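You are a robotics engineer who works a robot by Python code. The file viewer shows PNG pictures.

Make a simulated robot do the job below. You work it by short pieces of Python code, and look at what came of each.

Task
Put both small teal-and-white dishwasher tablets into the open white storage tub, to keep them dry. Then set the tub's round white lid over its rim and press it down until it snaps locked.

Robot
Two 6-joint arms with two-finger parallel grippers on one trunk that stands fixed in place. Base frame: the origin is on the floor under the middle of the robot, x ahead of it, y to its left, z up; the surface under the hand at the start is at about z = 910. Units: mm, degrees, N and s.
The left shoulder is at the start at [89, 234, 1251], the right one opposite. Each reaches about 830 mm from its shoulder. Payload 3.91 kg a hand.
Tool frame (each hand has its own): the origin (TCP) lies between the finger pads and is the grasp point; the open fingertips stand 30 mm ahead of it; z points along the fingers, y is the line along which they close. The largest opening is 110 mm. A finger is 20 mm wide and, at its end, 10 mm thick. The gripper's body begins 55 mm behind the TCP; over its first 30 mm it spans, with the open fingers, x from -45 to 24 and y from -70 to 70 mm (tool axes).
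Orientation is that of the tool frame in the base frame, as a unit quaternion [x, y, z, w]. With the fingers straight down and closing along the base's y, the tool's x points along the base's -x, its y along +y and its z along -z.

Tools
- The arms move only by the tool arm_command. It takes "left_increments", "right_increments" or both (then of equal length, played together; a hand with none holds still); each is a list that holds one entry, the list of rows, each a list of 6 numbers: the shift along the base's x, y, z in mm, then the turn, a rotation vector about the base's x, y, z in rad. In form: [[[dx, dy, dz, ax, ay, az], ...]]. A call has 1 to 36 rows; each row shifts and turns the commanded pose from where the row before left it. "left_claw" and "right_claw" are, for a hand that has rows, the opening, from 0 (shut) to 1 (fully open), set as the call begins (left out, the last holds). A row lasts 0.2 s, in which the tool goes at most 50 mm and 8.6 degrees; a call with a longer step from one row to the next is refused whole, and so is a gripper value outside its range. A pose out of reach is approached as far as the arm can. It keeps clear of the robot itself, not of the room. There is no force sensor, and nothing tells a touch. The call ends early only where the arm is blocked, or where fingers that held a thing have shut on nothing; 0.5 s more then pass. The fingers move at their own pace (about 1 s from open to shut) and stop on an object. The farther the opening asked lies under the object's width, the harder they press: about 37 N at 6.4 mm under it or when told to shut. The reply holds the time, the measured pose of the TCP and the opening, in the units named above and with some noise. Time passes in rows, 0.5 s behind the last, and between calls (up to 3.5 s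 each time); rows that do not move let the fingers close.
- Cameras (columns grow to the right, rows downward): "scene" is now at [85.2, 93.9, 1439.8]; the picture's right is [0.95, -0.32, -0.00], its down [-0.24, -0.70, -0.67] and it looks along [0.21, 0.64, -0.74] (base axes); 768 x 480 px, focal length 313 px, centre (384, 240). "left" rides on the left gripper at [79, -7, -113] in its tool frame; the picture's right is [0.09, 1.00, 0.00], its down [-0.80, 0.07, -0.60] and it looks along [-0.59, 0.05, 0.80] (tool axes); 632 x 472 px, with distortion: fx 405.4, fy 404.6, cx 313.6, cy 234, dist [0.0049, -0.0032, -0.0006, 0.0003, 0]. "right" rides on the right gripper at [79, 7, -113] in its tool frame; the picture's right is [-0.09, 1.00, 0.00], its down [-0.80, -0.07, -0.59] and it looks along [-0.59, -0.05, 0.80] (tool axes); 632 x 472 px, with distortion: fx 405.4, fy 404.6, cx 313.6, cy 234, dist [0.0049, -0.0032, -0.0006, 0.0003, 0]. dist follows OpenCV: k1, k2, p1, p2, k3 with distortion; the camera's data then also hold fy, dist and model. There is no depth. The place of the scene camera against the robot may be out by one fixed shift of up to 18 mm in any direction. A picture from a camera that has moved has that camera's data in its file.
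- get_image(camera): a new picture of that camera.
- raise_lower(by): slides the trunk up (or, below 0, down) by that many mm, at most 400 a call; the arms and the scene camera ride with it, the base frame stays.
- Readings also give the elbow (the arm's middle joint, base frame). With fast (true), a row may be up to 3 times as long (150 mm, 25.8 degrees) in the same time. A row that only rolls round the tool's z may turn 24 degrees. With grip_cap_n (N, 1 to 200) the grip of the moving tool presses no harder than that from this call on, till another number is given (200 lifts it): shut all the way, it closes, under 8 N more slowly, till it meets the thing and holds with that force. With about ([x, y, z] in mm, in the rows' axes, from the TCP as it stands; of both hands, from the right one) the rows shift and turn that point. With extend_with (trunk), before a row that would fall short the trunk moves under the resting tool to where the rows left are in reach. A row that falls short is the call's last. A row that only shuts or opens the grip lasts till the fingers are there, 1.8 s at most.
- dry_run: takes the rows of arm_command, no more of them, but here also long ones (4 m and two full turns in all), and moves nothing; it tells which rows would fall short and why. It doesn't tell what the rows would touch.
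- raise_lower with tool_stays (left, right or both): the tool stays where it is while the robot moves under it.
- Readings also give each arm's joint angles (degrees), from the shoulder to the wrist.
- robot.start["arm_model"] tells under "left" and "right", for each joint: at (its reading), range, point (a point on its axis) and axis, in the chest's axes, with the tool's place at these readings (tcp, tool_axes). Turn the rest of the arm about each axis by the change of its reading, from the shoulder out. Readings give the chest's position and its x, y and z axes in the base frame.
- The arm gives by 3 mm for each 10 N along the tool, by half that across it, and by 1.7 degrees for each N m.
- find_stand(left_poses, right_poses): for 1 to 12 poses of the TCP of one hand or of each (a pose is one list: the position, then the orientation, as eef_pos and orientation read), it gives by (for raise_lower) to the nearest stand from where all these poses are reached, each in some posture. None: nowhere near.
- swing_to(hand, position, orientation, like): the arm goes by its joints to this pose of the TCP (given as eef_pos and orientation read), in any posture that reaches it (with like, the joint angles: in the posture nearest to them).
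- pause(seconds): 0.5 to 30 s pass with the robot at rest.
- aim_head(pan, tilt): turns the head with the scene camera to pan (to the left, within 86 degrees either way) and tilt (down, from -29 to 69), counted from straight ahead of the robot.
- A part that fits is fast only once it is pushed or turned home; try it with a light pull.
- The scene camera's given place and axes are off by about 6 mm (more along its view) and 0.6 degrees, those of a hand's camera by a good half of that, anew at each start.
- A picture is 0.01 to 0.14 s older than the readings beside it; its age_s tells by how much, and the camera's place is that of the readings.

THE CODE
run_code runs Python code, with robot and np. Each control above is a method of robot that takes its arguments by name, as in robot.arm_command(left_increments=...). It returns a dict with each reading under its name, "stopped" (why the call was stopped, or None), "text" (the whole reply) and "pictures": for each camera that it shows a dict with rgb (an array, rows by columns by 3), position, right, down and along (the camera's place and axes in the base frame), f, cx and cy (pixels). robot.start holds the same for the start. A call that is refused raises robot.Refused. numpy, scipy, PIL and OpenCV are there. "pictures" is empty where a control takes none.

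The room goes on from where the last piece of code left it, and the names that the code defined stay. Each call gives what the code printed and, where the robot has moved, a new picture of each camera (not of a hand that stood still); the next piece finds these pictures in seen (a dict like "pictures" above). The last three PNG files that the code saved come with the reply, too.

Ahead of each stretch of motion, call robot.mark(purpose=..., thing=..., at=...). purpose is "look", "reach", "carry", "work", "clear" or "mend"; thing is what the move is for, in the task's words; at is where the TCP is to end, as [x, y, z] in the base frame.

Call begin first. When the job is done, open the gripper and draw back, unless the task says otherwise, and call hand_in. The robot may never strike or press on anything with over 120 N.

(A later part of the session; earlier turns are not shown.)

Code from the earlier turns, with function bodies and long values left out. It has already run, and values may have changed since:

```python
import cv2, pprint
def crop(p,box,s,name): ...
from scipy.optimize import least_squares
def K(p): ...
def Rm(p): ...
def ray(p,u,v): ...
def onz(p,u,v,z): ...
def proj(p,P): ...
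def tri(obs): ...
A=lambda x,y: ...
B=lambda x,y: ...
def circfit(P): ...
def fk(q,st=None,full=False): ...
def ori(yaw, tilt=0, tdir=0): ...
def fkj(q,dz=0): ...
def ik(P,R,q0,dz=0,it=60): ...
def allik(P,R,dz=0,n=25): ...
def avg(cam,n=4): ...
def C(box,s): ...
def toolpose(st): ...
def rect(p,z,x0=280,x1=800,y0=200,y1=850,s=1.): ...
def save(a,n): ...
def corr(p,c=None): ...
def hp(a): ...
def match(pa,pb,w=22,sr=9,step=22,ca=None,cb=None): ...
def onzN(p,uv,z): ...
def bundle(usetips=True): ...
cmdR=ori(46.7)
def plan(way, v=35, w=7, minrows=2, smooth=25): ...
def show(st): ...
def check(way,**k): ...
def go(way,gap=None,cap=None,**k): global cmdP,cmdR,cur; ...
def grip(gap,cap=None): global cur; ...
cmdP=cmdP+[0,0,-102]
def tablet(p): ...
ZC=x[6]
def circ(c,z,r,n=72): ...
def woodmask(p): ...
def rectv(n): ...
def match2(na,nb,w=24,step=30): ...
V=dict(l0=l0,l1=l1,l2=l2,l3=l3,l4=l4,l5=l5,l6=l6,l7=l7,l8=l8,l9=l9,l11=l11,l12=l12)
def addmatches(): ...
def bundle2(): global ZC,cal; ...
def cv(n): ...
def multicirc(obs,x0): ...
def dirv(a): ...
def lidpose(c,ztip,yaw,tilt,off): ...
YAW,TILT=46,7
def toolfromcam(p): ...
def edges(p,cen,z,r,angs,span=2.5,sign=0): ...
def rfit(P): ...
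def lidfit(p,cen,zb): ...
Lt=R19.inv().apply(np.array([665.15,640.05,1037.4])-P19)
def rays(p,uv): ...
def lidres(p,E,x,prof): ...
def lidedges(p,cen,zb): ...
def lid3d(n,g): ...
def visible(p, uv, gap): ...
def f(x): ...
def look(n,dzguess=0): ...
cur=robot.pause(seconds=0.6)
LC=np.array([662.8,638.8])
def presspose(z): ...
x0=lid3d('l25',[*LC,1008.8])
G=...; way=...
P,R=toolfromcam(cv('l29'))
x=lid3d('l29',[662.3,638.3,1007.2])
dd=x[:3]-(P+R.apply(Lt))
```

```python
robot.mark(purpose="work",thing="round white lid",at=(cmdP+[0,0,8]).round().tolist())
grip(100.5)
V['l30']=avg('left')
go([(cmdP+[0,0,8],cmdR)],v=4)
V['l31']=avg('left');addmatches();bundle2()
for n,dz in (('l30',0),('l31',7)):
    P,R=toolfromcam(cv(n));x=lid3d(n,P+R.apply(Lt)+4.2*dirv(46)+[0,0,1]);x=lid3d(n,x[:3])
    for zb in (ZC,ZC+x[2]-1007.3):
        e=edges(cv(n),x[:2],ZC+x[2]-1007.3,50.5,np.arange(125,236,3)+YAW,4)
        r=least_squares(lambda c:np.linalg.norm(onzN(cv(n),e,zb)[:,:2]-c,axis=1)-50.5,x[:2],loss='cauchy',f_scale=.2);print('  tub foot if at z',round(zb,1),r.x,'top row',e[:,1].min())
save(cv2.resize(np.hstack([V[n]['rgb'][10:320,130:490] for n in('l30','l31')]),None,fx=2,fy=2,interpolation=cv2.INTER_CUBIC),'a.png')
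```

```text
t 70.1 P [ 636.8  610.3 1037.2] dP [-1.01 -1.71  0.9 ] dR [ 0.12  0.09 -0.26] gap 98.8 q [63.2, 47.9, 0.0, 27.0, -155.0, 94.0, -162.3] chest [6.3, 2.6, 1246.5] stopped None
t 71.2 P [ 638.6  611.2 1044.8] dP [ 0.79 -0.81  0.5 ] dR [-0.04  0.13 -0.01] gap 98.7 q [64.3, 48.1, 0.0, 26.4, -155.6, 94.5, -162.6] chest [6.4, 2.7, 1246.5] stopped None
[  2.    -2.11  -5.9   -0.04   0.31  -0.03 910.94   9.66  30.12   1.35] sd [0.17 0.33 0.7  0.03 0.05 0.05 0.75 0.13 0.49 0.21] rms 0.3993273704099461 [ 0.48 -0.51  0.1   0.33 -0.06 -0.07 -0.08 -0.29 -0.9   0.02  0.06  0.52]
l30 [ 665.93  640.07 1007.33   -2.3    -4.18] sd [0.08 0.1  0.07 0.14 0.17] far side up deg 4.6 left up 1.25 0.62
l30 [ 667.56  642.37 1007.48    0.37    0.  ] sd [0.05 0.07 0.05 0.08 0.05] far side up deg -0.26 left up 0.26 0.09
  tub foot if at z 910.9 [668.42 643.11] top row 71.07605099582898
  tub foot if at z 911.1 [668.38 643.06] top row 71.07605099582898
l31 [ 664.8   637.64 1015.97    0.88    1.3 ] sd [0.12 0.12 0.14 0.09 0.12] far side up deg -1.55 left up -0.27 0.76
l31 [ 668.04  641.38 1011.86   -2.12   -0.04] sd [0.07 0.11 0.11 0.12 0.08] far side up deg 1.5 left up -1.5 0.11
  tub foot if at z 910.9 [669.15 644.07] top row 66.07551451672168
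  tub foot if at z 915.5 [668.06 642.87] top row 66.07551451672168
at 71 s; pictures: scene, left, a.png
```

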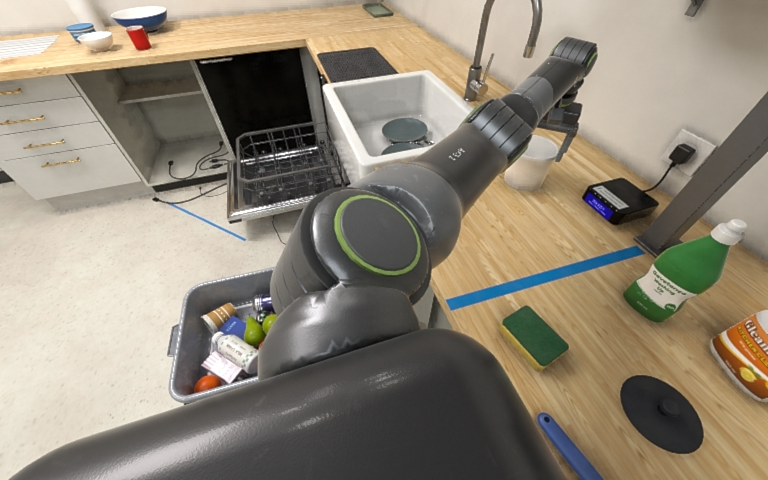

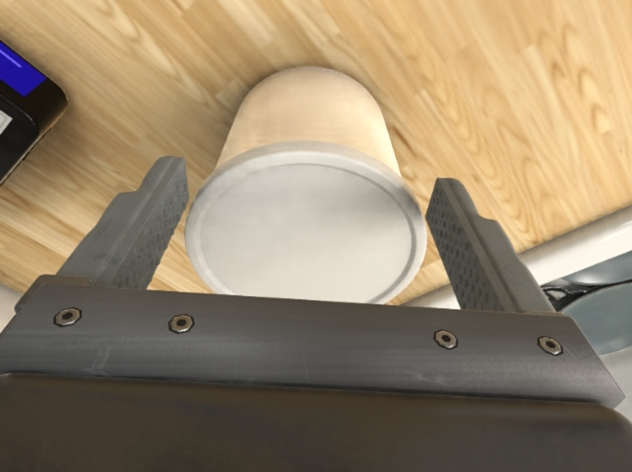

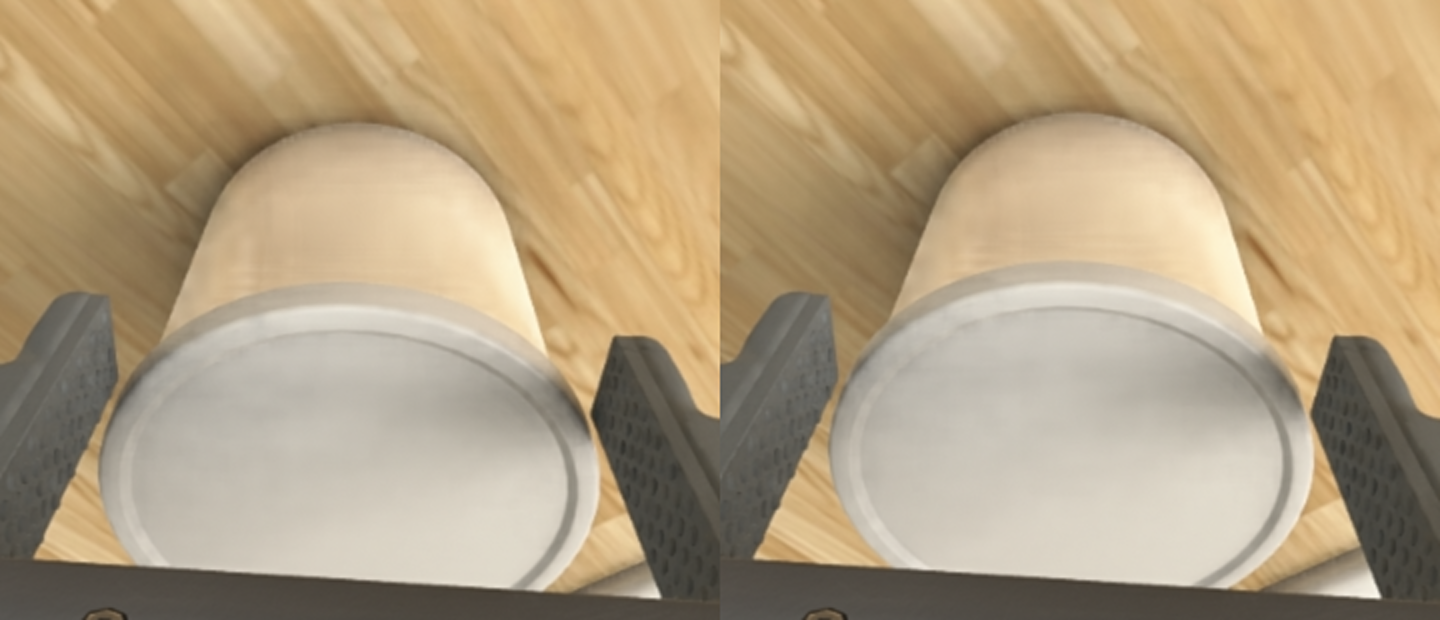

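```python
for n in ('l30','l31'):
    for g in ([667.8,642.5,1007.3],[668.5,643,1009],[668,641.4,1011.9]):
        x=lid3d(n,g);x=lid3d(n,x[:3])
p=cv('l31');E=lidedges(p,x[:3],x[2])
im=cv2.resize(np.clip(p['rgb'],0,255).astype(np.uint8)[20:320,130:490],None,fx=3,fy=3,interpolation=cv2.INTER_CUBIC)
for q in np.concatenate(E): cv2.circle(im,(int((q[0]-129.5)*3),int((q[1]-19.5)*3)),2,(255,0,0),-1)
save(im,'a.png')
sc31=avg('scene');crop(sc31,(490,110,590,210),10,'b.png')
```

```text
l30 [ 667.67  642.53 1007.43    0.14   -0.06] sd [0.04 0.06 0.05 0.06 0.05] far side up deg -0.05 left up 0.14 0.06
l30 [ 667.63  642.51 1007.4     0.23   -0.03] sd [0.04 0.06 0.06 0.07 0.05] far side up deg -0.14 left up 0.19 0.07
l30 [ 667.72  642.58 1007.47    0.01   -0.11] sd [0.05 0.06 0.06 0.08 0.06] far side up deg 0.07 left up 0.08 0.06
l30 [ 667.65  642.52 1007.42    0.17   -0.05] sd [0.04 0.06 0.05 0.06 0.05] far side up deg -0.08 left up 0.16 0.06
l30 [ 667.71  641.62 1010.07   -2.42   -0.1 ] sd [0.06 0.1  0.09 0.15 0.11] far side up deg 1.75 left up -1.67 0.3
l30 [ 667.73  642.56 1007.56   -0.12   -0.11] sd [0.04 0.05 0.05 0.08 0.05] far side up deg 0.16 left up -0.01 0.05
l31 [ 668.51  643.59 1007.28    0.06   -0.13] sd [0.04 0.06 0.06 0.06 0.05] far side up deg 0.05 left up 0.14 0.06
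l31 [ 668.45  643.5  1007.38    0.11   -0.07] sd [0.04 0.06 0.06 0.05 0.04] far side up deg -0.03 left up 0.13 0.05
l31 [ 668.48  643.53 1007.34    0.09   -0.12] sd [0.04 0.06 0.06 0.06 0.05] far side up deg 0.02 left up 0.15 0.06
l31 [ 668.46  643.5  1007.38    0.09   -0.07] sd [0.04 0.06 0.06 0.05 0.04] far side up deg -0.01 left up 0.12 0.06
l31 [ 668.31  642.16 1010.12   -1.71    0.31] sd [0.07 0.12 0.11 0.1  0.11] far side up deg 0.97 left up -1.45 0.12
l31 [ 668.47  643.44 1007.54   -0.08   -0.06] sd [0.04 0.05 0.06 0.07 0.04] far side up deg 0.1 left up -0.02 0.05
at 71 s; pictures: a.png, b.png
```

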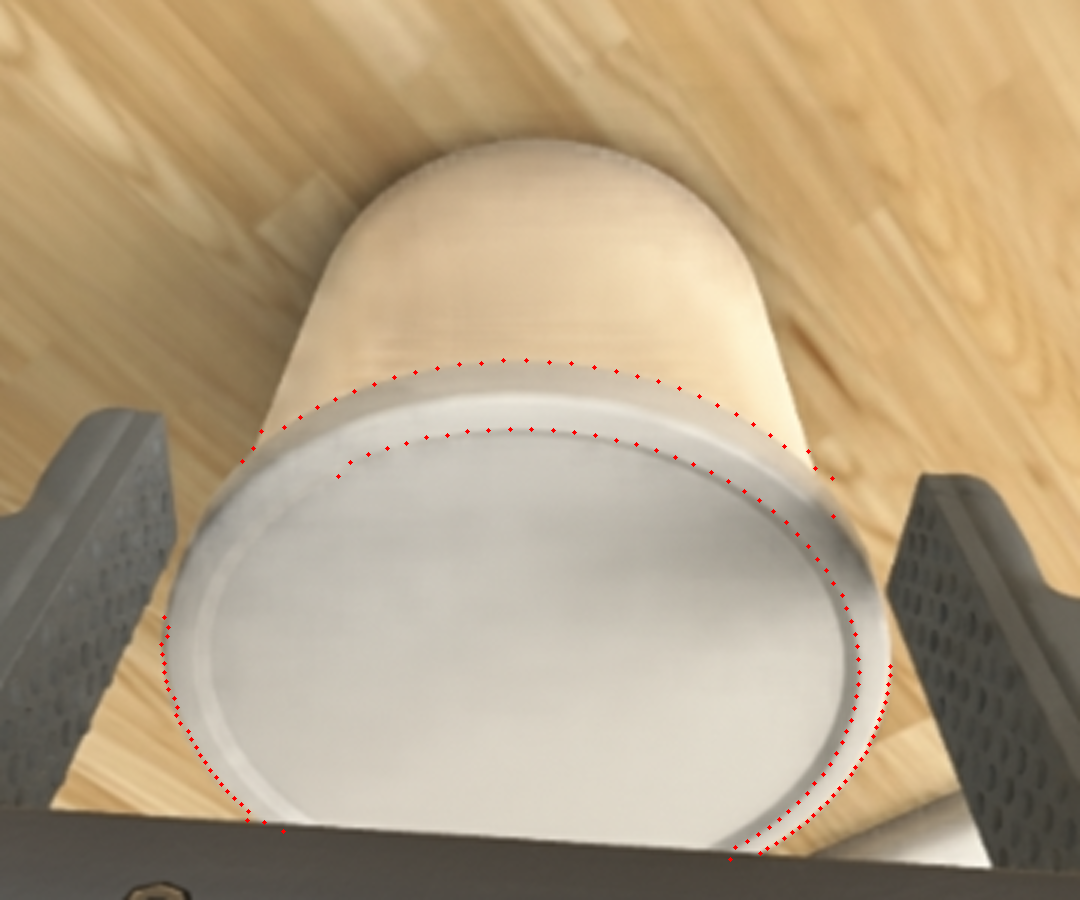

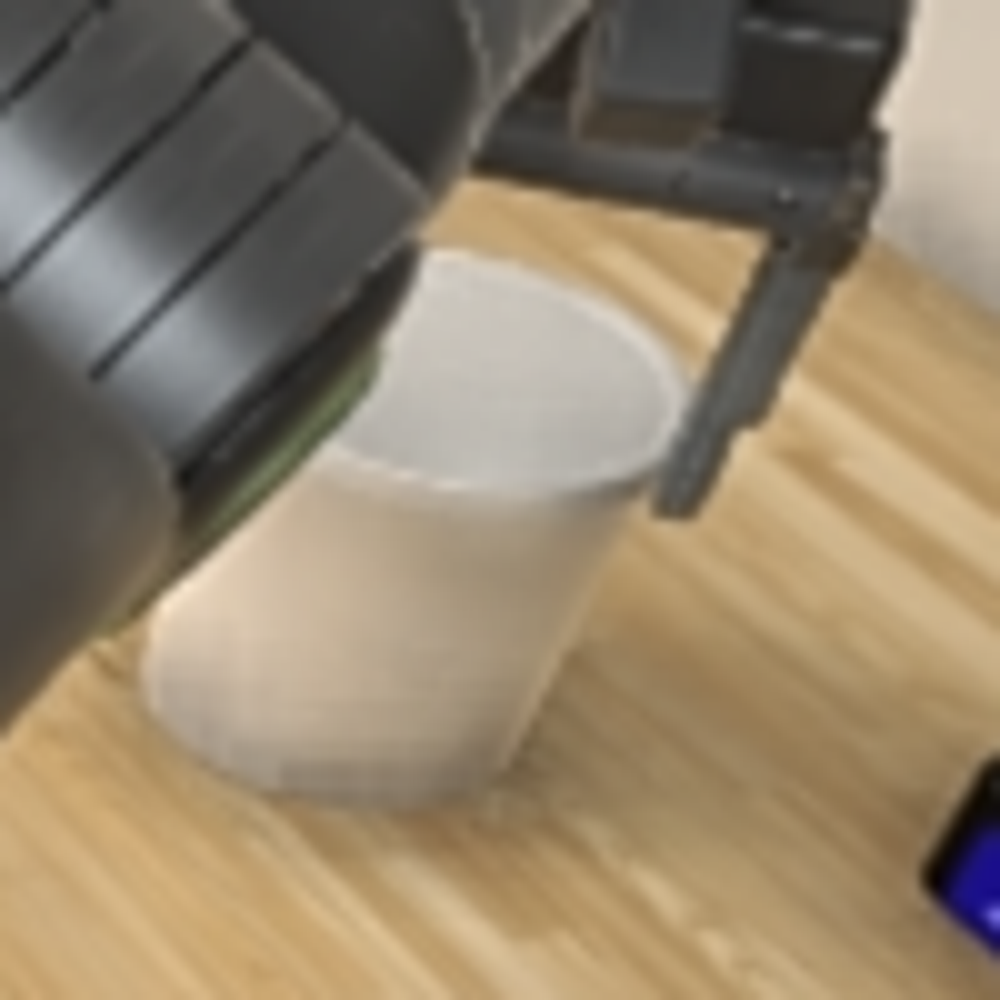

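```python
P,R=toolfromcam(cv('l31'));off=P-cmdP;print(off)
LC=np.array([668.5,643.5])
G,RG=lidpose(LC,1006.5,46,10,26.8);G=G-off
way=[(G-10*dirv(46),RG),(G,RG)]
rows,out=plan(way,v=3,w=1,smooth=3);print([o[0].round() for o in out])
d=robot.dry_run(left_increments=[rows]);print(d['text'])
if 'fall short' not in d['text']:
    robot.mark(purpose="mend",thing="round white lid",at=G.round().tolist())
    go(way,gap=110,v=3,w=1,smooth=3)
    V['l32']=avg('left');addmatches();bundle2()
    P,R=toolfromcam(cv('l32'));x=lid3d('l32',[*LC,1007.4]);x=lid3d('l32',x[:3])
    dd=x[:3]-(P+R.apply([0,0,30]));print('lid from tips: ahead',dd@dirv(46),'left',dd@dirv(136),'up',dd[2])
```

```text
[1.17 0.26 0.76]
[array([ 638.,  612., 1044.]), array([ 638.,  612., 1043.]), array([ 638.,  612., 1042.]), array([ 638.,  613., 1039.]), array([ 638.,  613., 1037.]), array([ 640.,  614., 1035.]), array([ 641.,  616., 1035.]), array([ 643.,  618., 1035.]), array([ 644.,  620., 1035.]), array([ 645.,  620., 1035.])]
every row is in reach
t 73.1 P [ 644.5  619.8 1035.5] dP [-0.6  -0.41  0.22] dR [-0.08 -0.13  0.07] gap 109.6 q [63.4, 47.9, 0.0, 26.2, -156.0, 90.4, -162.3] chest [6.5, 2.7, 1246.5] stopped None
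[  2.01  -2.13  -5.91  -0.03   0.31  -0.03 910.93   9.66  30.13   1.35] sd [0.17 0.33 0.7  0.03 0.04 0.05 0.75 0.13 0.49 0.21] rms 0.40213219621382285 [ 0.48 -0.49  0.1   0.33 -0.06 -0.03 -0.06 -0.27 -0.89  0.04  0.05  0.56]
l32 [ 668.24  643.49 1007.56   -0.01   -0.07] sd [0.03 0.04 0.04 0.04 0.04] far side up deg 0.06 left up 0.04 0.05
l32 [ 668.24  643.49 1007.57   -0.02   -0.06] sd [0.03 0.04 0.04 0.04 0.04] far side up deg 0.06 left up 0.03 0.04
lid from tips: ahead 27.50483866762628 left -0.00829451244823147 up 0.9317135652781872
at 73 s; pictures: scene, left
```

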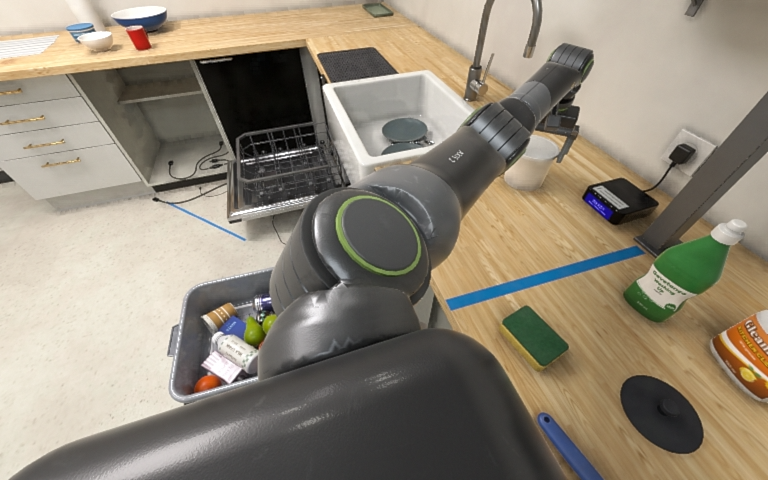

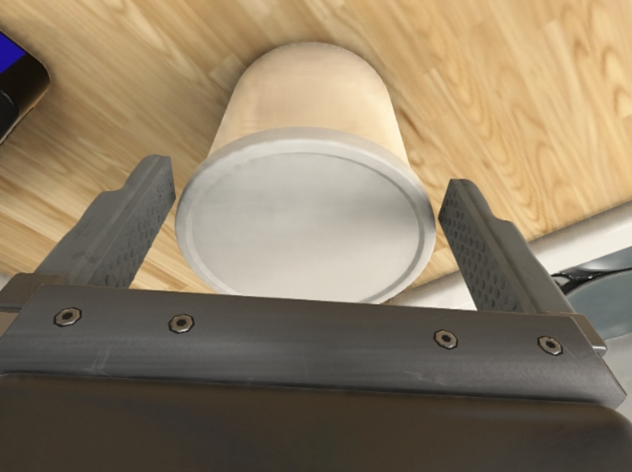

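```python
robot.mark(purpose="work",thing="round white lid",at=(cmdP+[0,0,8]).round().tolist())
grip(102,20)
V['l33']=avg('left')
if 105<cur['left_finger_gap']<109.2:
    go([(cmdP+[0,0,8],cmdR)],v=4)
    V['l34']=avg('left');addmatches();bundle2()
    for n,z in (('l33',1007.4),('l34',1014.5),('l34',1012)):
        x=lid3d(n,[*LC,z]);x=lid3d(n,x[:3])
    save(cv2.resize(np.hstack([V[n]['rgb'][10:320,130:490] for n in('l33','l34')]),None,fx=2,fy=2,interpolation=cv2.INTER_CUBIC),'a.png')
```

```text
t 74.1 P [ 644.5  620.  1035.1] dP [-0.6  -0.21 -0.18] dR [ 0.39 -0.07  0.14] gap 102.0 q [63.2, 47.8, 0.0, 26.6, -156.3, 90.5, -162.3] chest [6.4, 2.7, 1246.5] stopped None
at 74 s; pictures: scene, left
```

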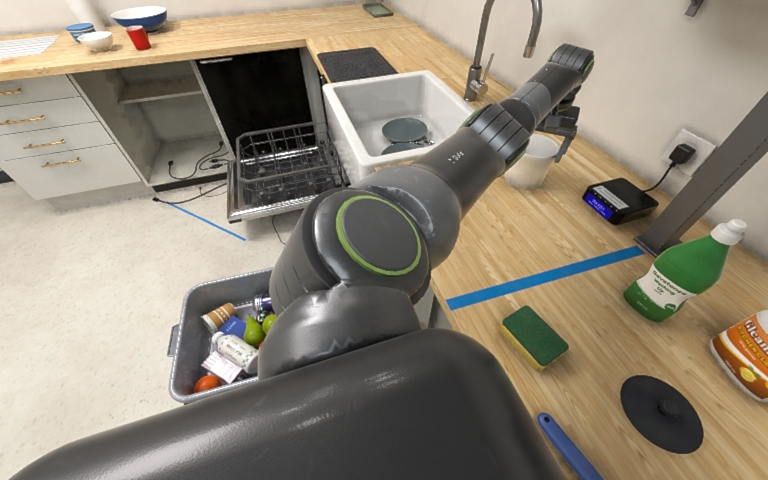

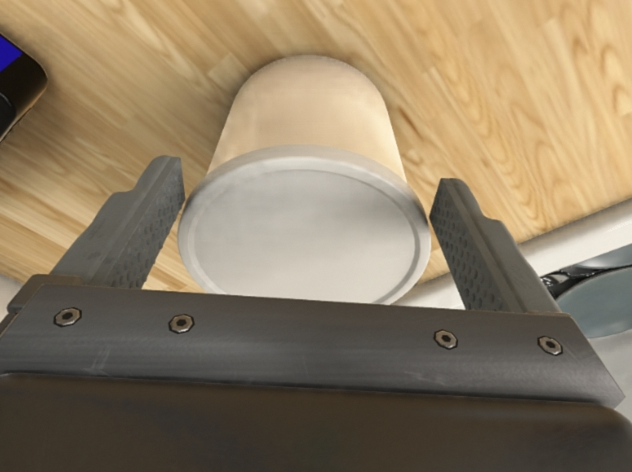

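```python
addmatches();bundle2()
x=lid3d('l33',[674,649.5,1007.4]);x=lid3d('l33',x[:3]);LC=x[:2]
P,R=toolfromcam(cv('l33'));off=P-cmdP
G,RG=lidpose(LC,1008.5,46,10,26.0);G=G-off
way=[(G,RG)]
rows,out=plan(way,v=1.6);print([o[0].round(1) for o in out])
d=robot.dry_run(left_increments=[rows+[[0,0,10,0,0,0]]]);print(d['text'])
if 'fall short' not in d['text'] and abs(x[2]-1007.4)<.6:
    robot.mark(purpose="mend",thing="round white lid",at=G.round().tolist())
    go(way,gap=110,cap=200,v=1.6)
    V['l34']=avg('left');addmatches();bundle2()
    P,R=toolfromcam(cv('l34'));x=lid3d('l34',[*LC,1007.4]);x=lid3d('l34',x[:3]);LC=x[:2]
    dd=x[:3]-(P+R.apply([0,0,30]));print('lid from tips: ahead',dd@dirv(46),'left',dd@dirv(136),'up',dd[2])
```

```text
[  2.    -2.13  -5.91  -0.03   0.31  -0.03 910.93   9.65  30.13   1.35] sd [0.16 0.33 0.7  0.03 0.04 0.05 0.75 0.13 0.49 0.21] rms 0.39607063470988163 [ 0.49 -0.48  0.11  0.34 -0.05 -0.04 -0.06 -0.29 -0.88  0.05  0.07  0.55]
l33 [ 673.13  649.01 1007.54   -0.     -0.07] sd [0.04 0.05 0.05 0.06 0.04] far side up deg 0.05 left up 0.05 0.07
l33 [ 673.16  649.02 1007.57   -0.09   -0.09] sd [0.04 0.06 0.05 0.06 0.04] far side up deg 0.13 left up -0.0 0.06
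[array([ 645.1,  620.2, 1035.3]), array([ 645.4,  620.6, 1035.4]), array([ 646.1,  621.3, 1035.7]), array([ 647.2,  622.3, 1036. ]), array([ 648.2,  623.4, 1036.4]), array([ 649.2,  624.4, 1036.8]), array([ 650.2,  625.5, 1037.2]), array([ 650.9,  626.2, 1037.4]), array([ 651.3,  626.5, 1037.6])]
every row is in reach
t 77.0 P [ 650.6  625.8 1039.2] dP [-0.66 -0.74  1.62] dR [ 0.39 -0.07  0.14] gap 110.1 q [74.8, 47.2, 0.0, 4.5, -162.1, 79.4, -167.7] chest [7.5, 3.9, 1246.7] stopped None
[  2.    -2.14  -5.91  -0.03   0.31  -0.03 910.9    9.65  30.12   1.35] sd [0.16 0.33 0.7  0.03 0.04 0.05 0.75 0.13 0.49 0.21] rms 0.39147107203147374 [ 0.49 -0.47  0.11  0.35 -0.04 -0.05 -0.06 -0.3  -0.88  0.05  0.07  0.54]
l34 [ 673.75  649.96 1007.42   -0.07   -0.09] sd [0.03 0.04 0.04 0.05 0.04] far side up deg 0.11 left up 0.01 0.05
l34 [ 673.72  649.95 1007.43   -0.07   -0.07] sd [0.03 0.04 0.04 0.05 0.04] far side up deg 0.09 left up -0.0 0.05
lid from tips: ahead 26.308448711969632 left 0.0807663381142177 up -1.1406465468530769
at 77 s; pictures: scene, left
```

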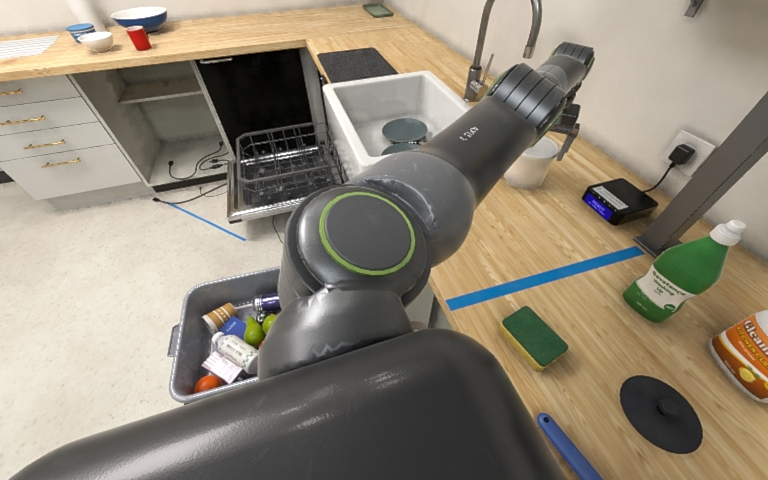

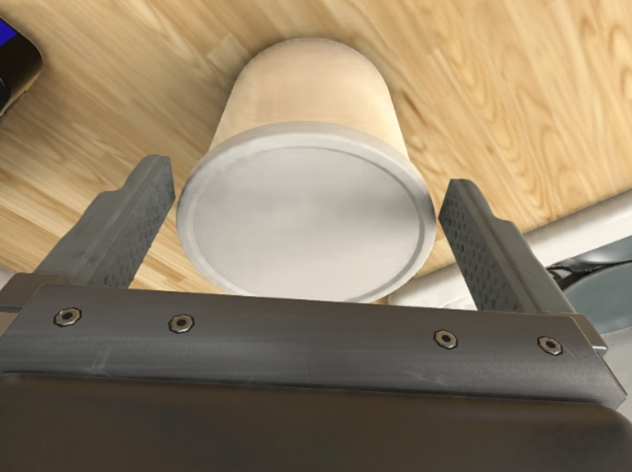

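```python
robot.mark(purpose="work",thing="round white lid",at=(cmdP+[0,0,8]-4*dirv(46)).round().tolist())
grip(103,7.5)
V['l35']=avg('left')
if cur['left_finger_gap']>106:
    go([(cmdP+[0,0,8]-4*dirv(46),cmdR)],v=3)
    V['l36']=avg('left');addmatches();bundle2()
    for n,g in (('l35',[*LC,1007.4]),('l36',np.r_[LC,1014.5]-4*dirv(46)),('l36',np.r_[LC,1011]-4*dirv(46))):
        x=lid3d(n,g);x=lid3d(n,x[:3])
    save(cv2.resize(np.hstack([V[n]['rgb'][10:320,130:490] for n in('l35','l36')]),None,fx=2,fy=2,interpolation=cv2.INTER_CUBIC),'a.png')
```

```text
t 77.9 P [ 650.5  625.6 1039.5] dP [-0.76 -0.94  1.92] dR [0.33 0.03 0.25] gap 108.5 q [74.6, 47.2, 0.0, 4.9, -162.0, 79.7, -167.7] chest [7.5, 3.9, 1246.7] stopped None
t 79.3 P [ 646.7  623.  1046.1] dP [-1.78 -0.67  0.52] dR [-0.08 -0.14  0.11] gap 108.3 q [65.7, 48.1, 0.0, 23.1, -157.1, 89.6, -163.6] chest [7.5, 4.2, 1246.8] stopped None
[  1.89  -2.24  -5.9   -0.02   0.32  -0.03 910.79   9.49  30.1    1.16] sd [0.19 0.33 0.71 0.03 0.05 0.05 0.76 0.15 0.49 0.26] rms 0.37929446226495805 [ 0.15  0.46  0.14  0.15  1.41  1.07  1.16 -0.4  -1.19  0.99  1.45  1.64]
l35 [ 673.94  649.73 1007.31   -0.05   -0.12] sd [0.03 0.05 0.05 0.04 0.04] far side up deg 0.13 left up 0.05 0.05
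l35 [ 673.93  649.71 1007.32   -0.03   -0.12] sd [0.03 0.05 0.05 0.04 0.04] far side up deg 0.1 left up 0.06 0.05
l36 [ 669.43  644.84 1015.56    2.44    5.27] sd [0.06 0.1  0.08 0.06 0.1 ] far side up deg -5.49 left up -1.91 0.15
l36 [ 670.08  645.65 1015.49   -0.18    0.08] sd [0.08 0.14 0.12 0.12 0.09] far side up deg 0.07 left up -0.18 0.73
l36 [ 668.54  645.4  1012.37    2.52    3.38] sd [0.07 0.11 0.07 0.14 0.08] far side up deg -4.18 left up -0.53 0.29
l36 [ 667.98  644.33 1012.68    3.14    3.04] sd [0.08 0.11 0.08 0.11 0.1 ] far side up deg -4.37 left up 0.15 0.4
at 79 s; pictures: scene, left, a.png
```

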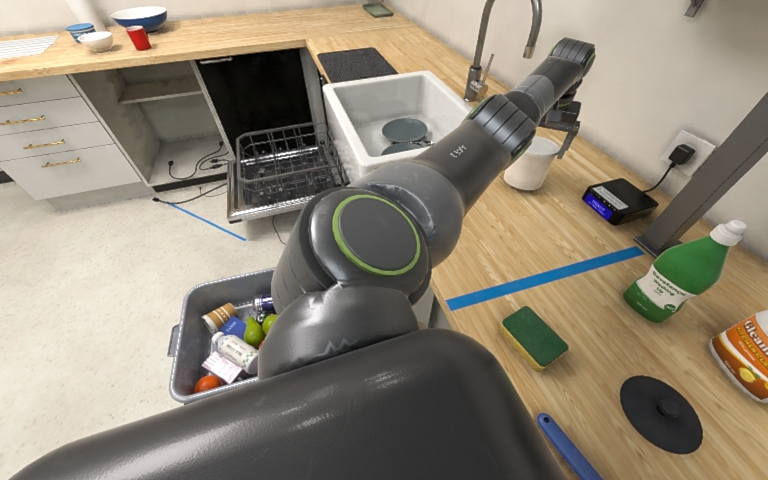

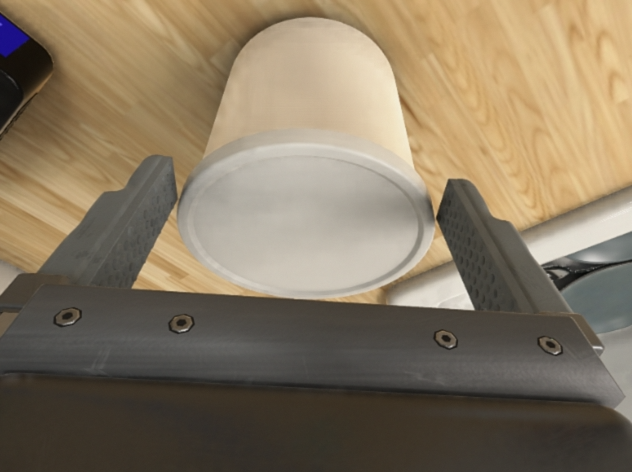

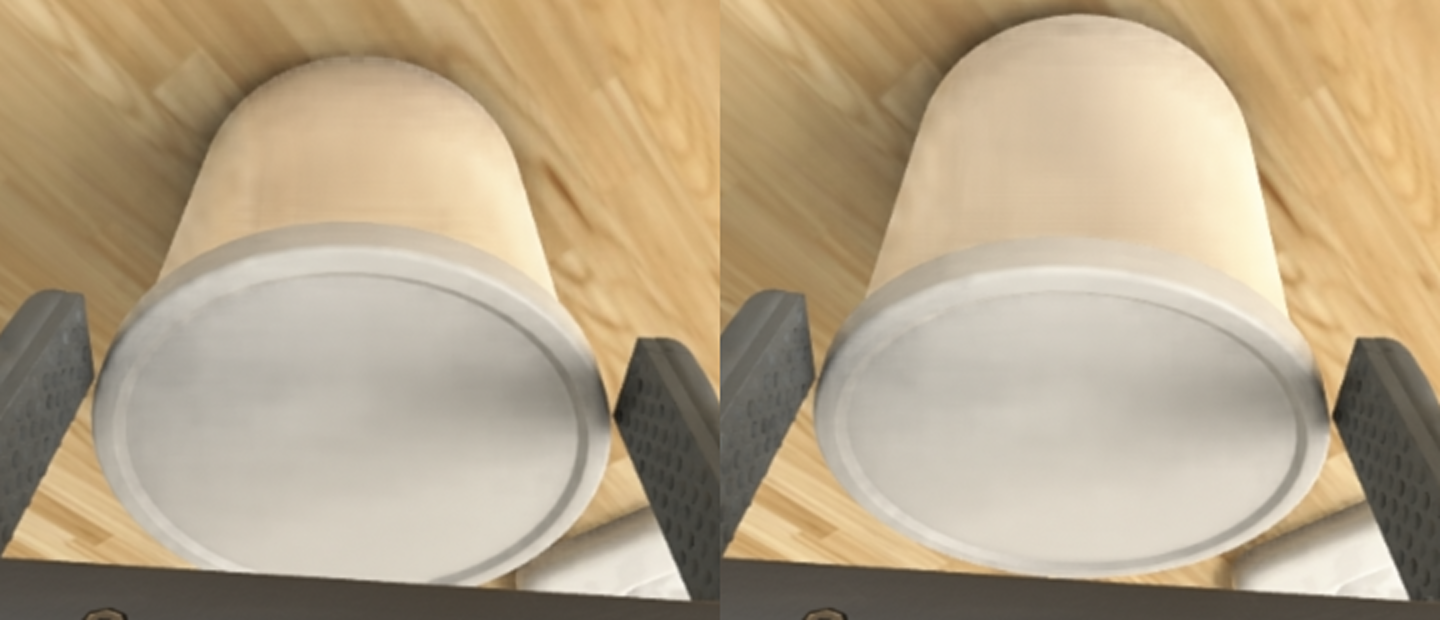

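```python
G=cmdP+[0,0,-8]-10*dirv(46)
robot.mark(purpose="carry",thing="closed storage tub",at=G.round().tolist())
go([(G,cmdR)],v=3)
V['l37']=avg('left');addmatches();bundle2()
P,R=toolfromcam(cv('l37'));g=P+R.apply([0,0,30])+27*dirv(46);g[2]=1007.4
x=lid3d('l37',g);x=lid3d('l37',x[:3])
```

```text
t 81.1 P [ 637.5  615.5 1039.4] dP [-4.03 -0.97  1.82] dR [ 0.18 -0.14 -0.02] gap 108.0 q [59.1, 48.4, 0.0, 34.3, -153.8, 94.1, -159.9] chest [7.1, 3.7, 1246.8] stopped None
[  2.    -2.15  -5.9   -0.02   0.31  -0.03 910.89   9.65  30.11   1.35] sd [0.16 0.33 0.69 0.03 0.04 0.05 0.74 0.13 0.49 0.21] rms 0.3777534377968915 [ 0.51 -0.46  0.12  0.35 -0.04 -0.06 -0.06 -0.32 -0.88  0.05  0.09  0.54]
l37 [ 660.64  638.72 1007.58   -0.12    0.02] sd [0.03 0.04 0.04 0.04 0.04] far side up deg 0.07 left up -0.1 0.04
l37 [ 660.66  638.73 1007.56   -0.13    0.01] sd [0.03 0.04 0.04 0.04 0.04] far side up deg 0.09 left up -0.1 0.05
at 81 s; pictures: scene, left
```

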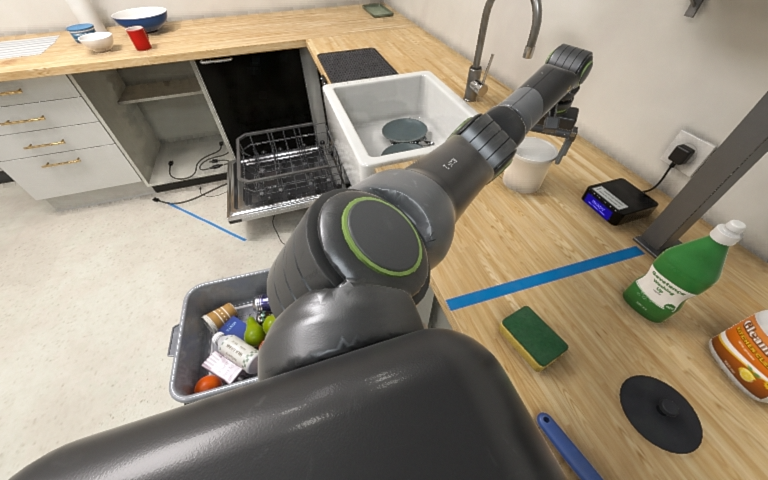

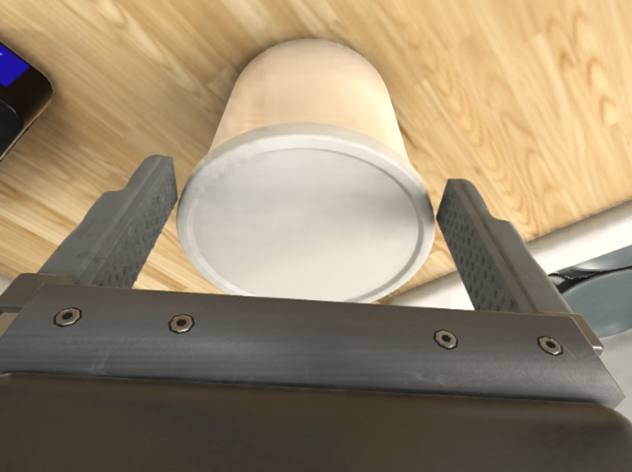

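```python
robot.mark(purpose="clear",thing="round white lid",at=[545,535,1100])
grip(104,200)
grip(110)
if cur['left_finger_gap']>109.2:
    way=[(cmdP-25*dirv(46)+[0,0,8],cmdR),([545,535,1100],ori(46,14,46))]
    rows,out=plan(way,v=22,smooth=12)
    d=robot.dry_run(left_increments=[rows]);print(d['text'])
    if 'fall short' not in d['text']:
        go(way,v=22,smooth=12)
        V['l38']=avg('left');crop(V['l38'],(170,130,470,320),4,'a.png')
        sc38=avg('scene');crop(sc38,(490,110,590,210),10,'b.png')
```

```text
t 81.9 P [ 637.5  615.4 1039.3] dP [-4.03 -1.07  1.72] dR [ 0.18 -0.14 -0.02] gap 107.4 q [59.1, 48.4, 0.0, 34.4, -153.9, 94.2, -159.9] chest [7.2, 3.9, 1246.8] stopped None
t 83.2 P [ 638.4  614.9 1038.4] dP [-3.13 -1.57  0.82] dR [ 0.24  0.01 -0.01] gap 109.9 q [59.7, 48.2, 0.0, 33.3, -154.2, 93.7, -160.3] chest [7.3, 4.1, 1246.8] stopped None
every row is in reach
t 86.0 P [ 541.3  535.3 1099.5] dP [-3.7  0.3 -0.5] dR [-0.11 -0.14 -0.23] gap 109.9 q [37.6, 58.3, 0.0, 87.5, -132.4, 115.7, -132.5] chest [5.9, 3.9, 1247.3] stopped None
at 86 s; pictures: scene, left, a.png, b.png
```

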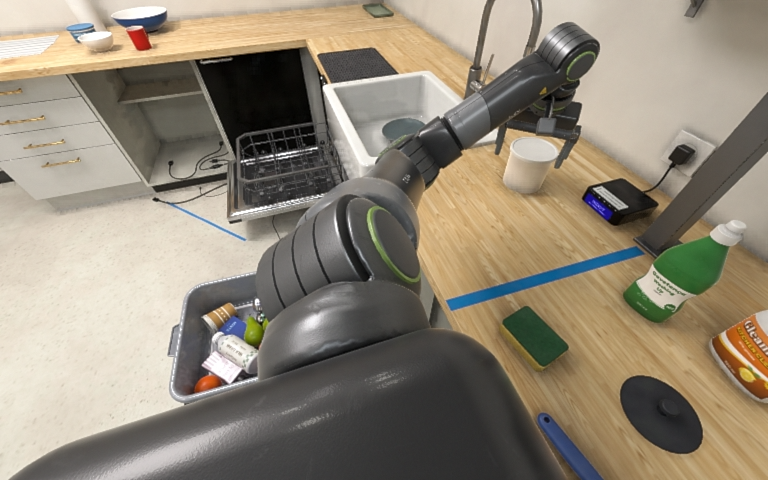

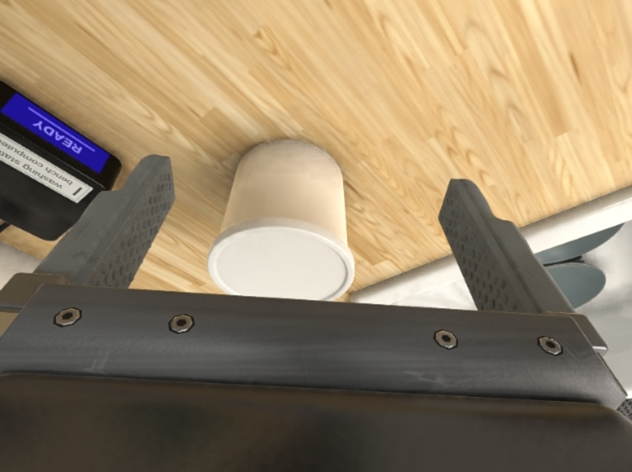

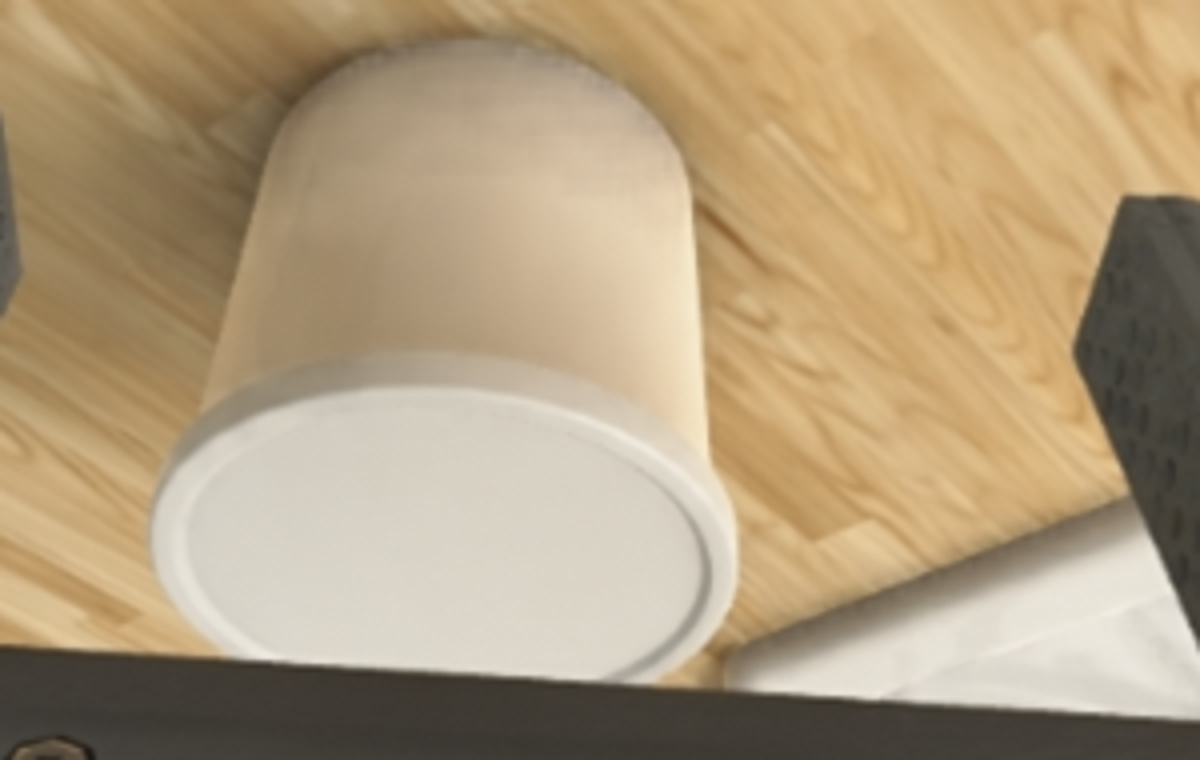

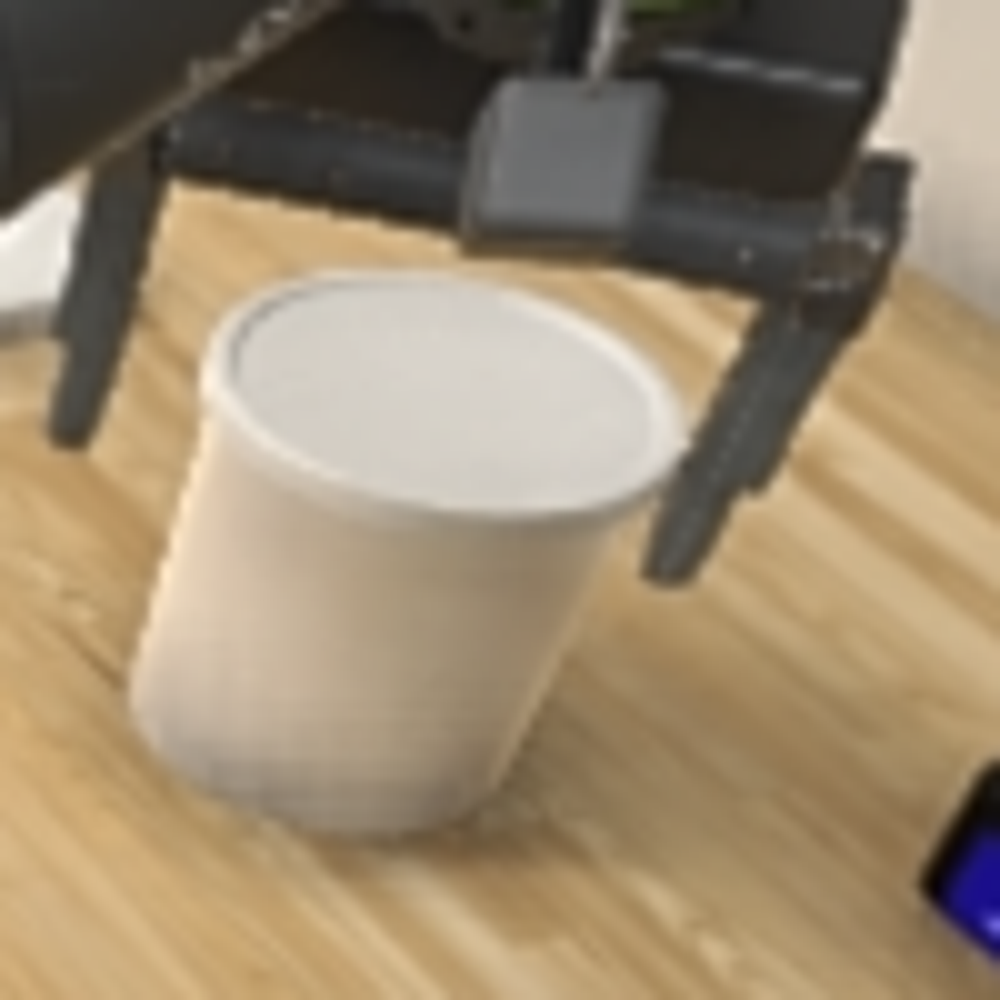

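Request:
hand_in()

```text
Handed in.
```

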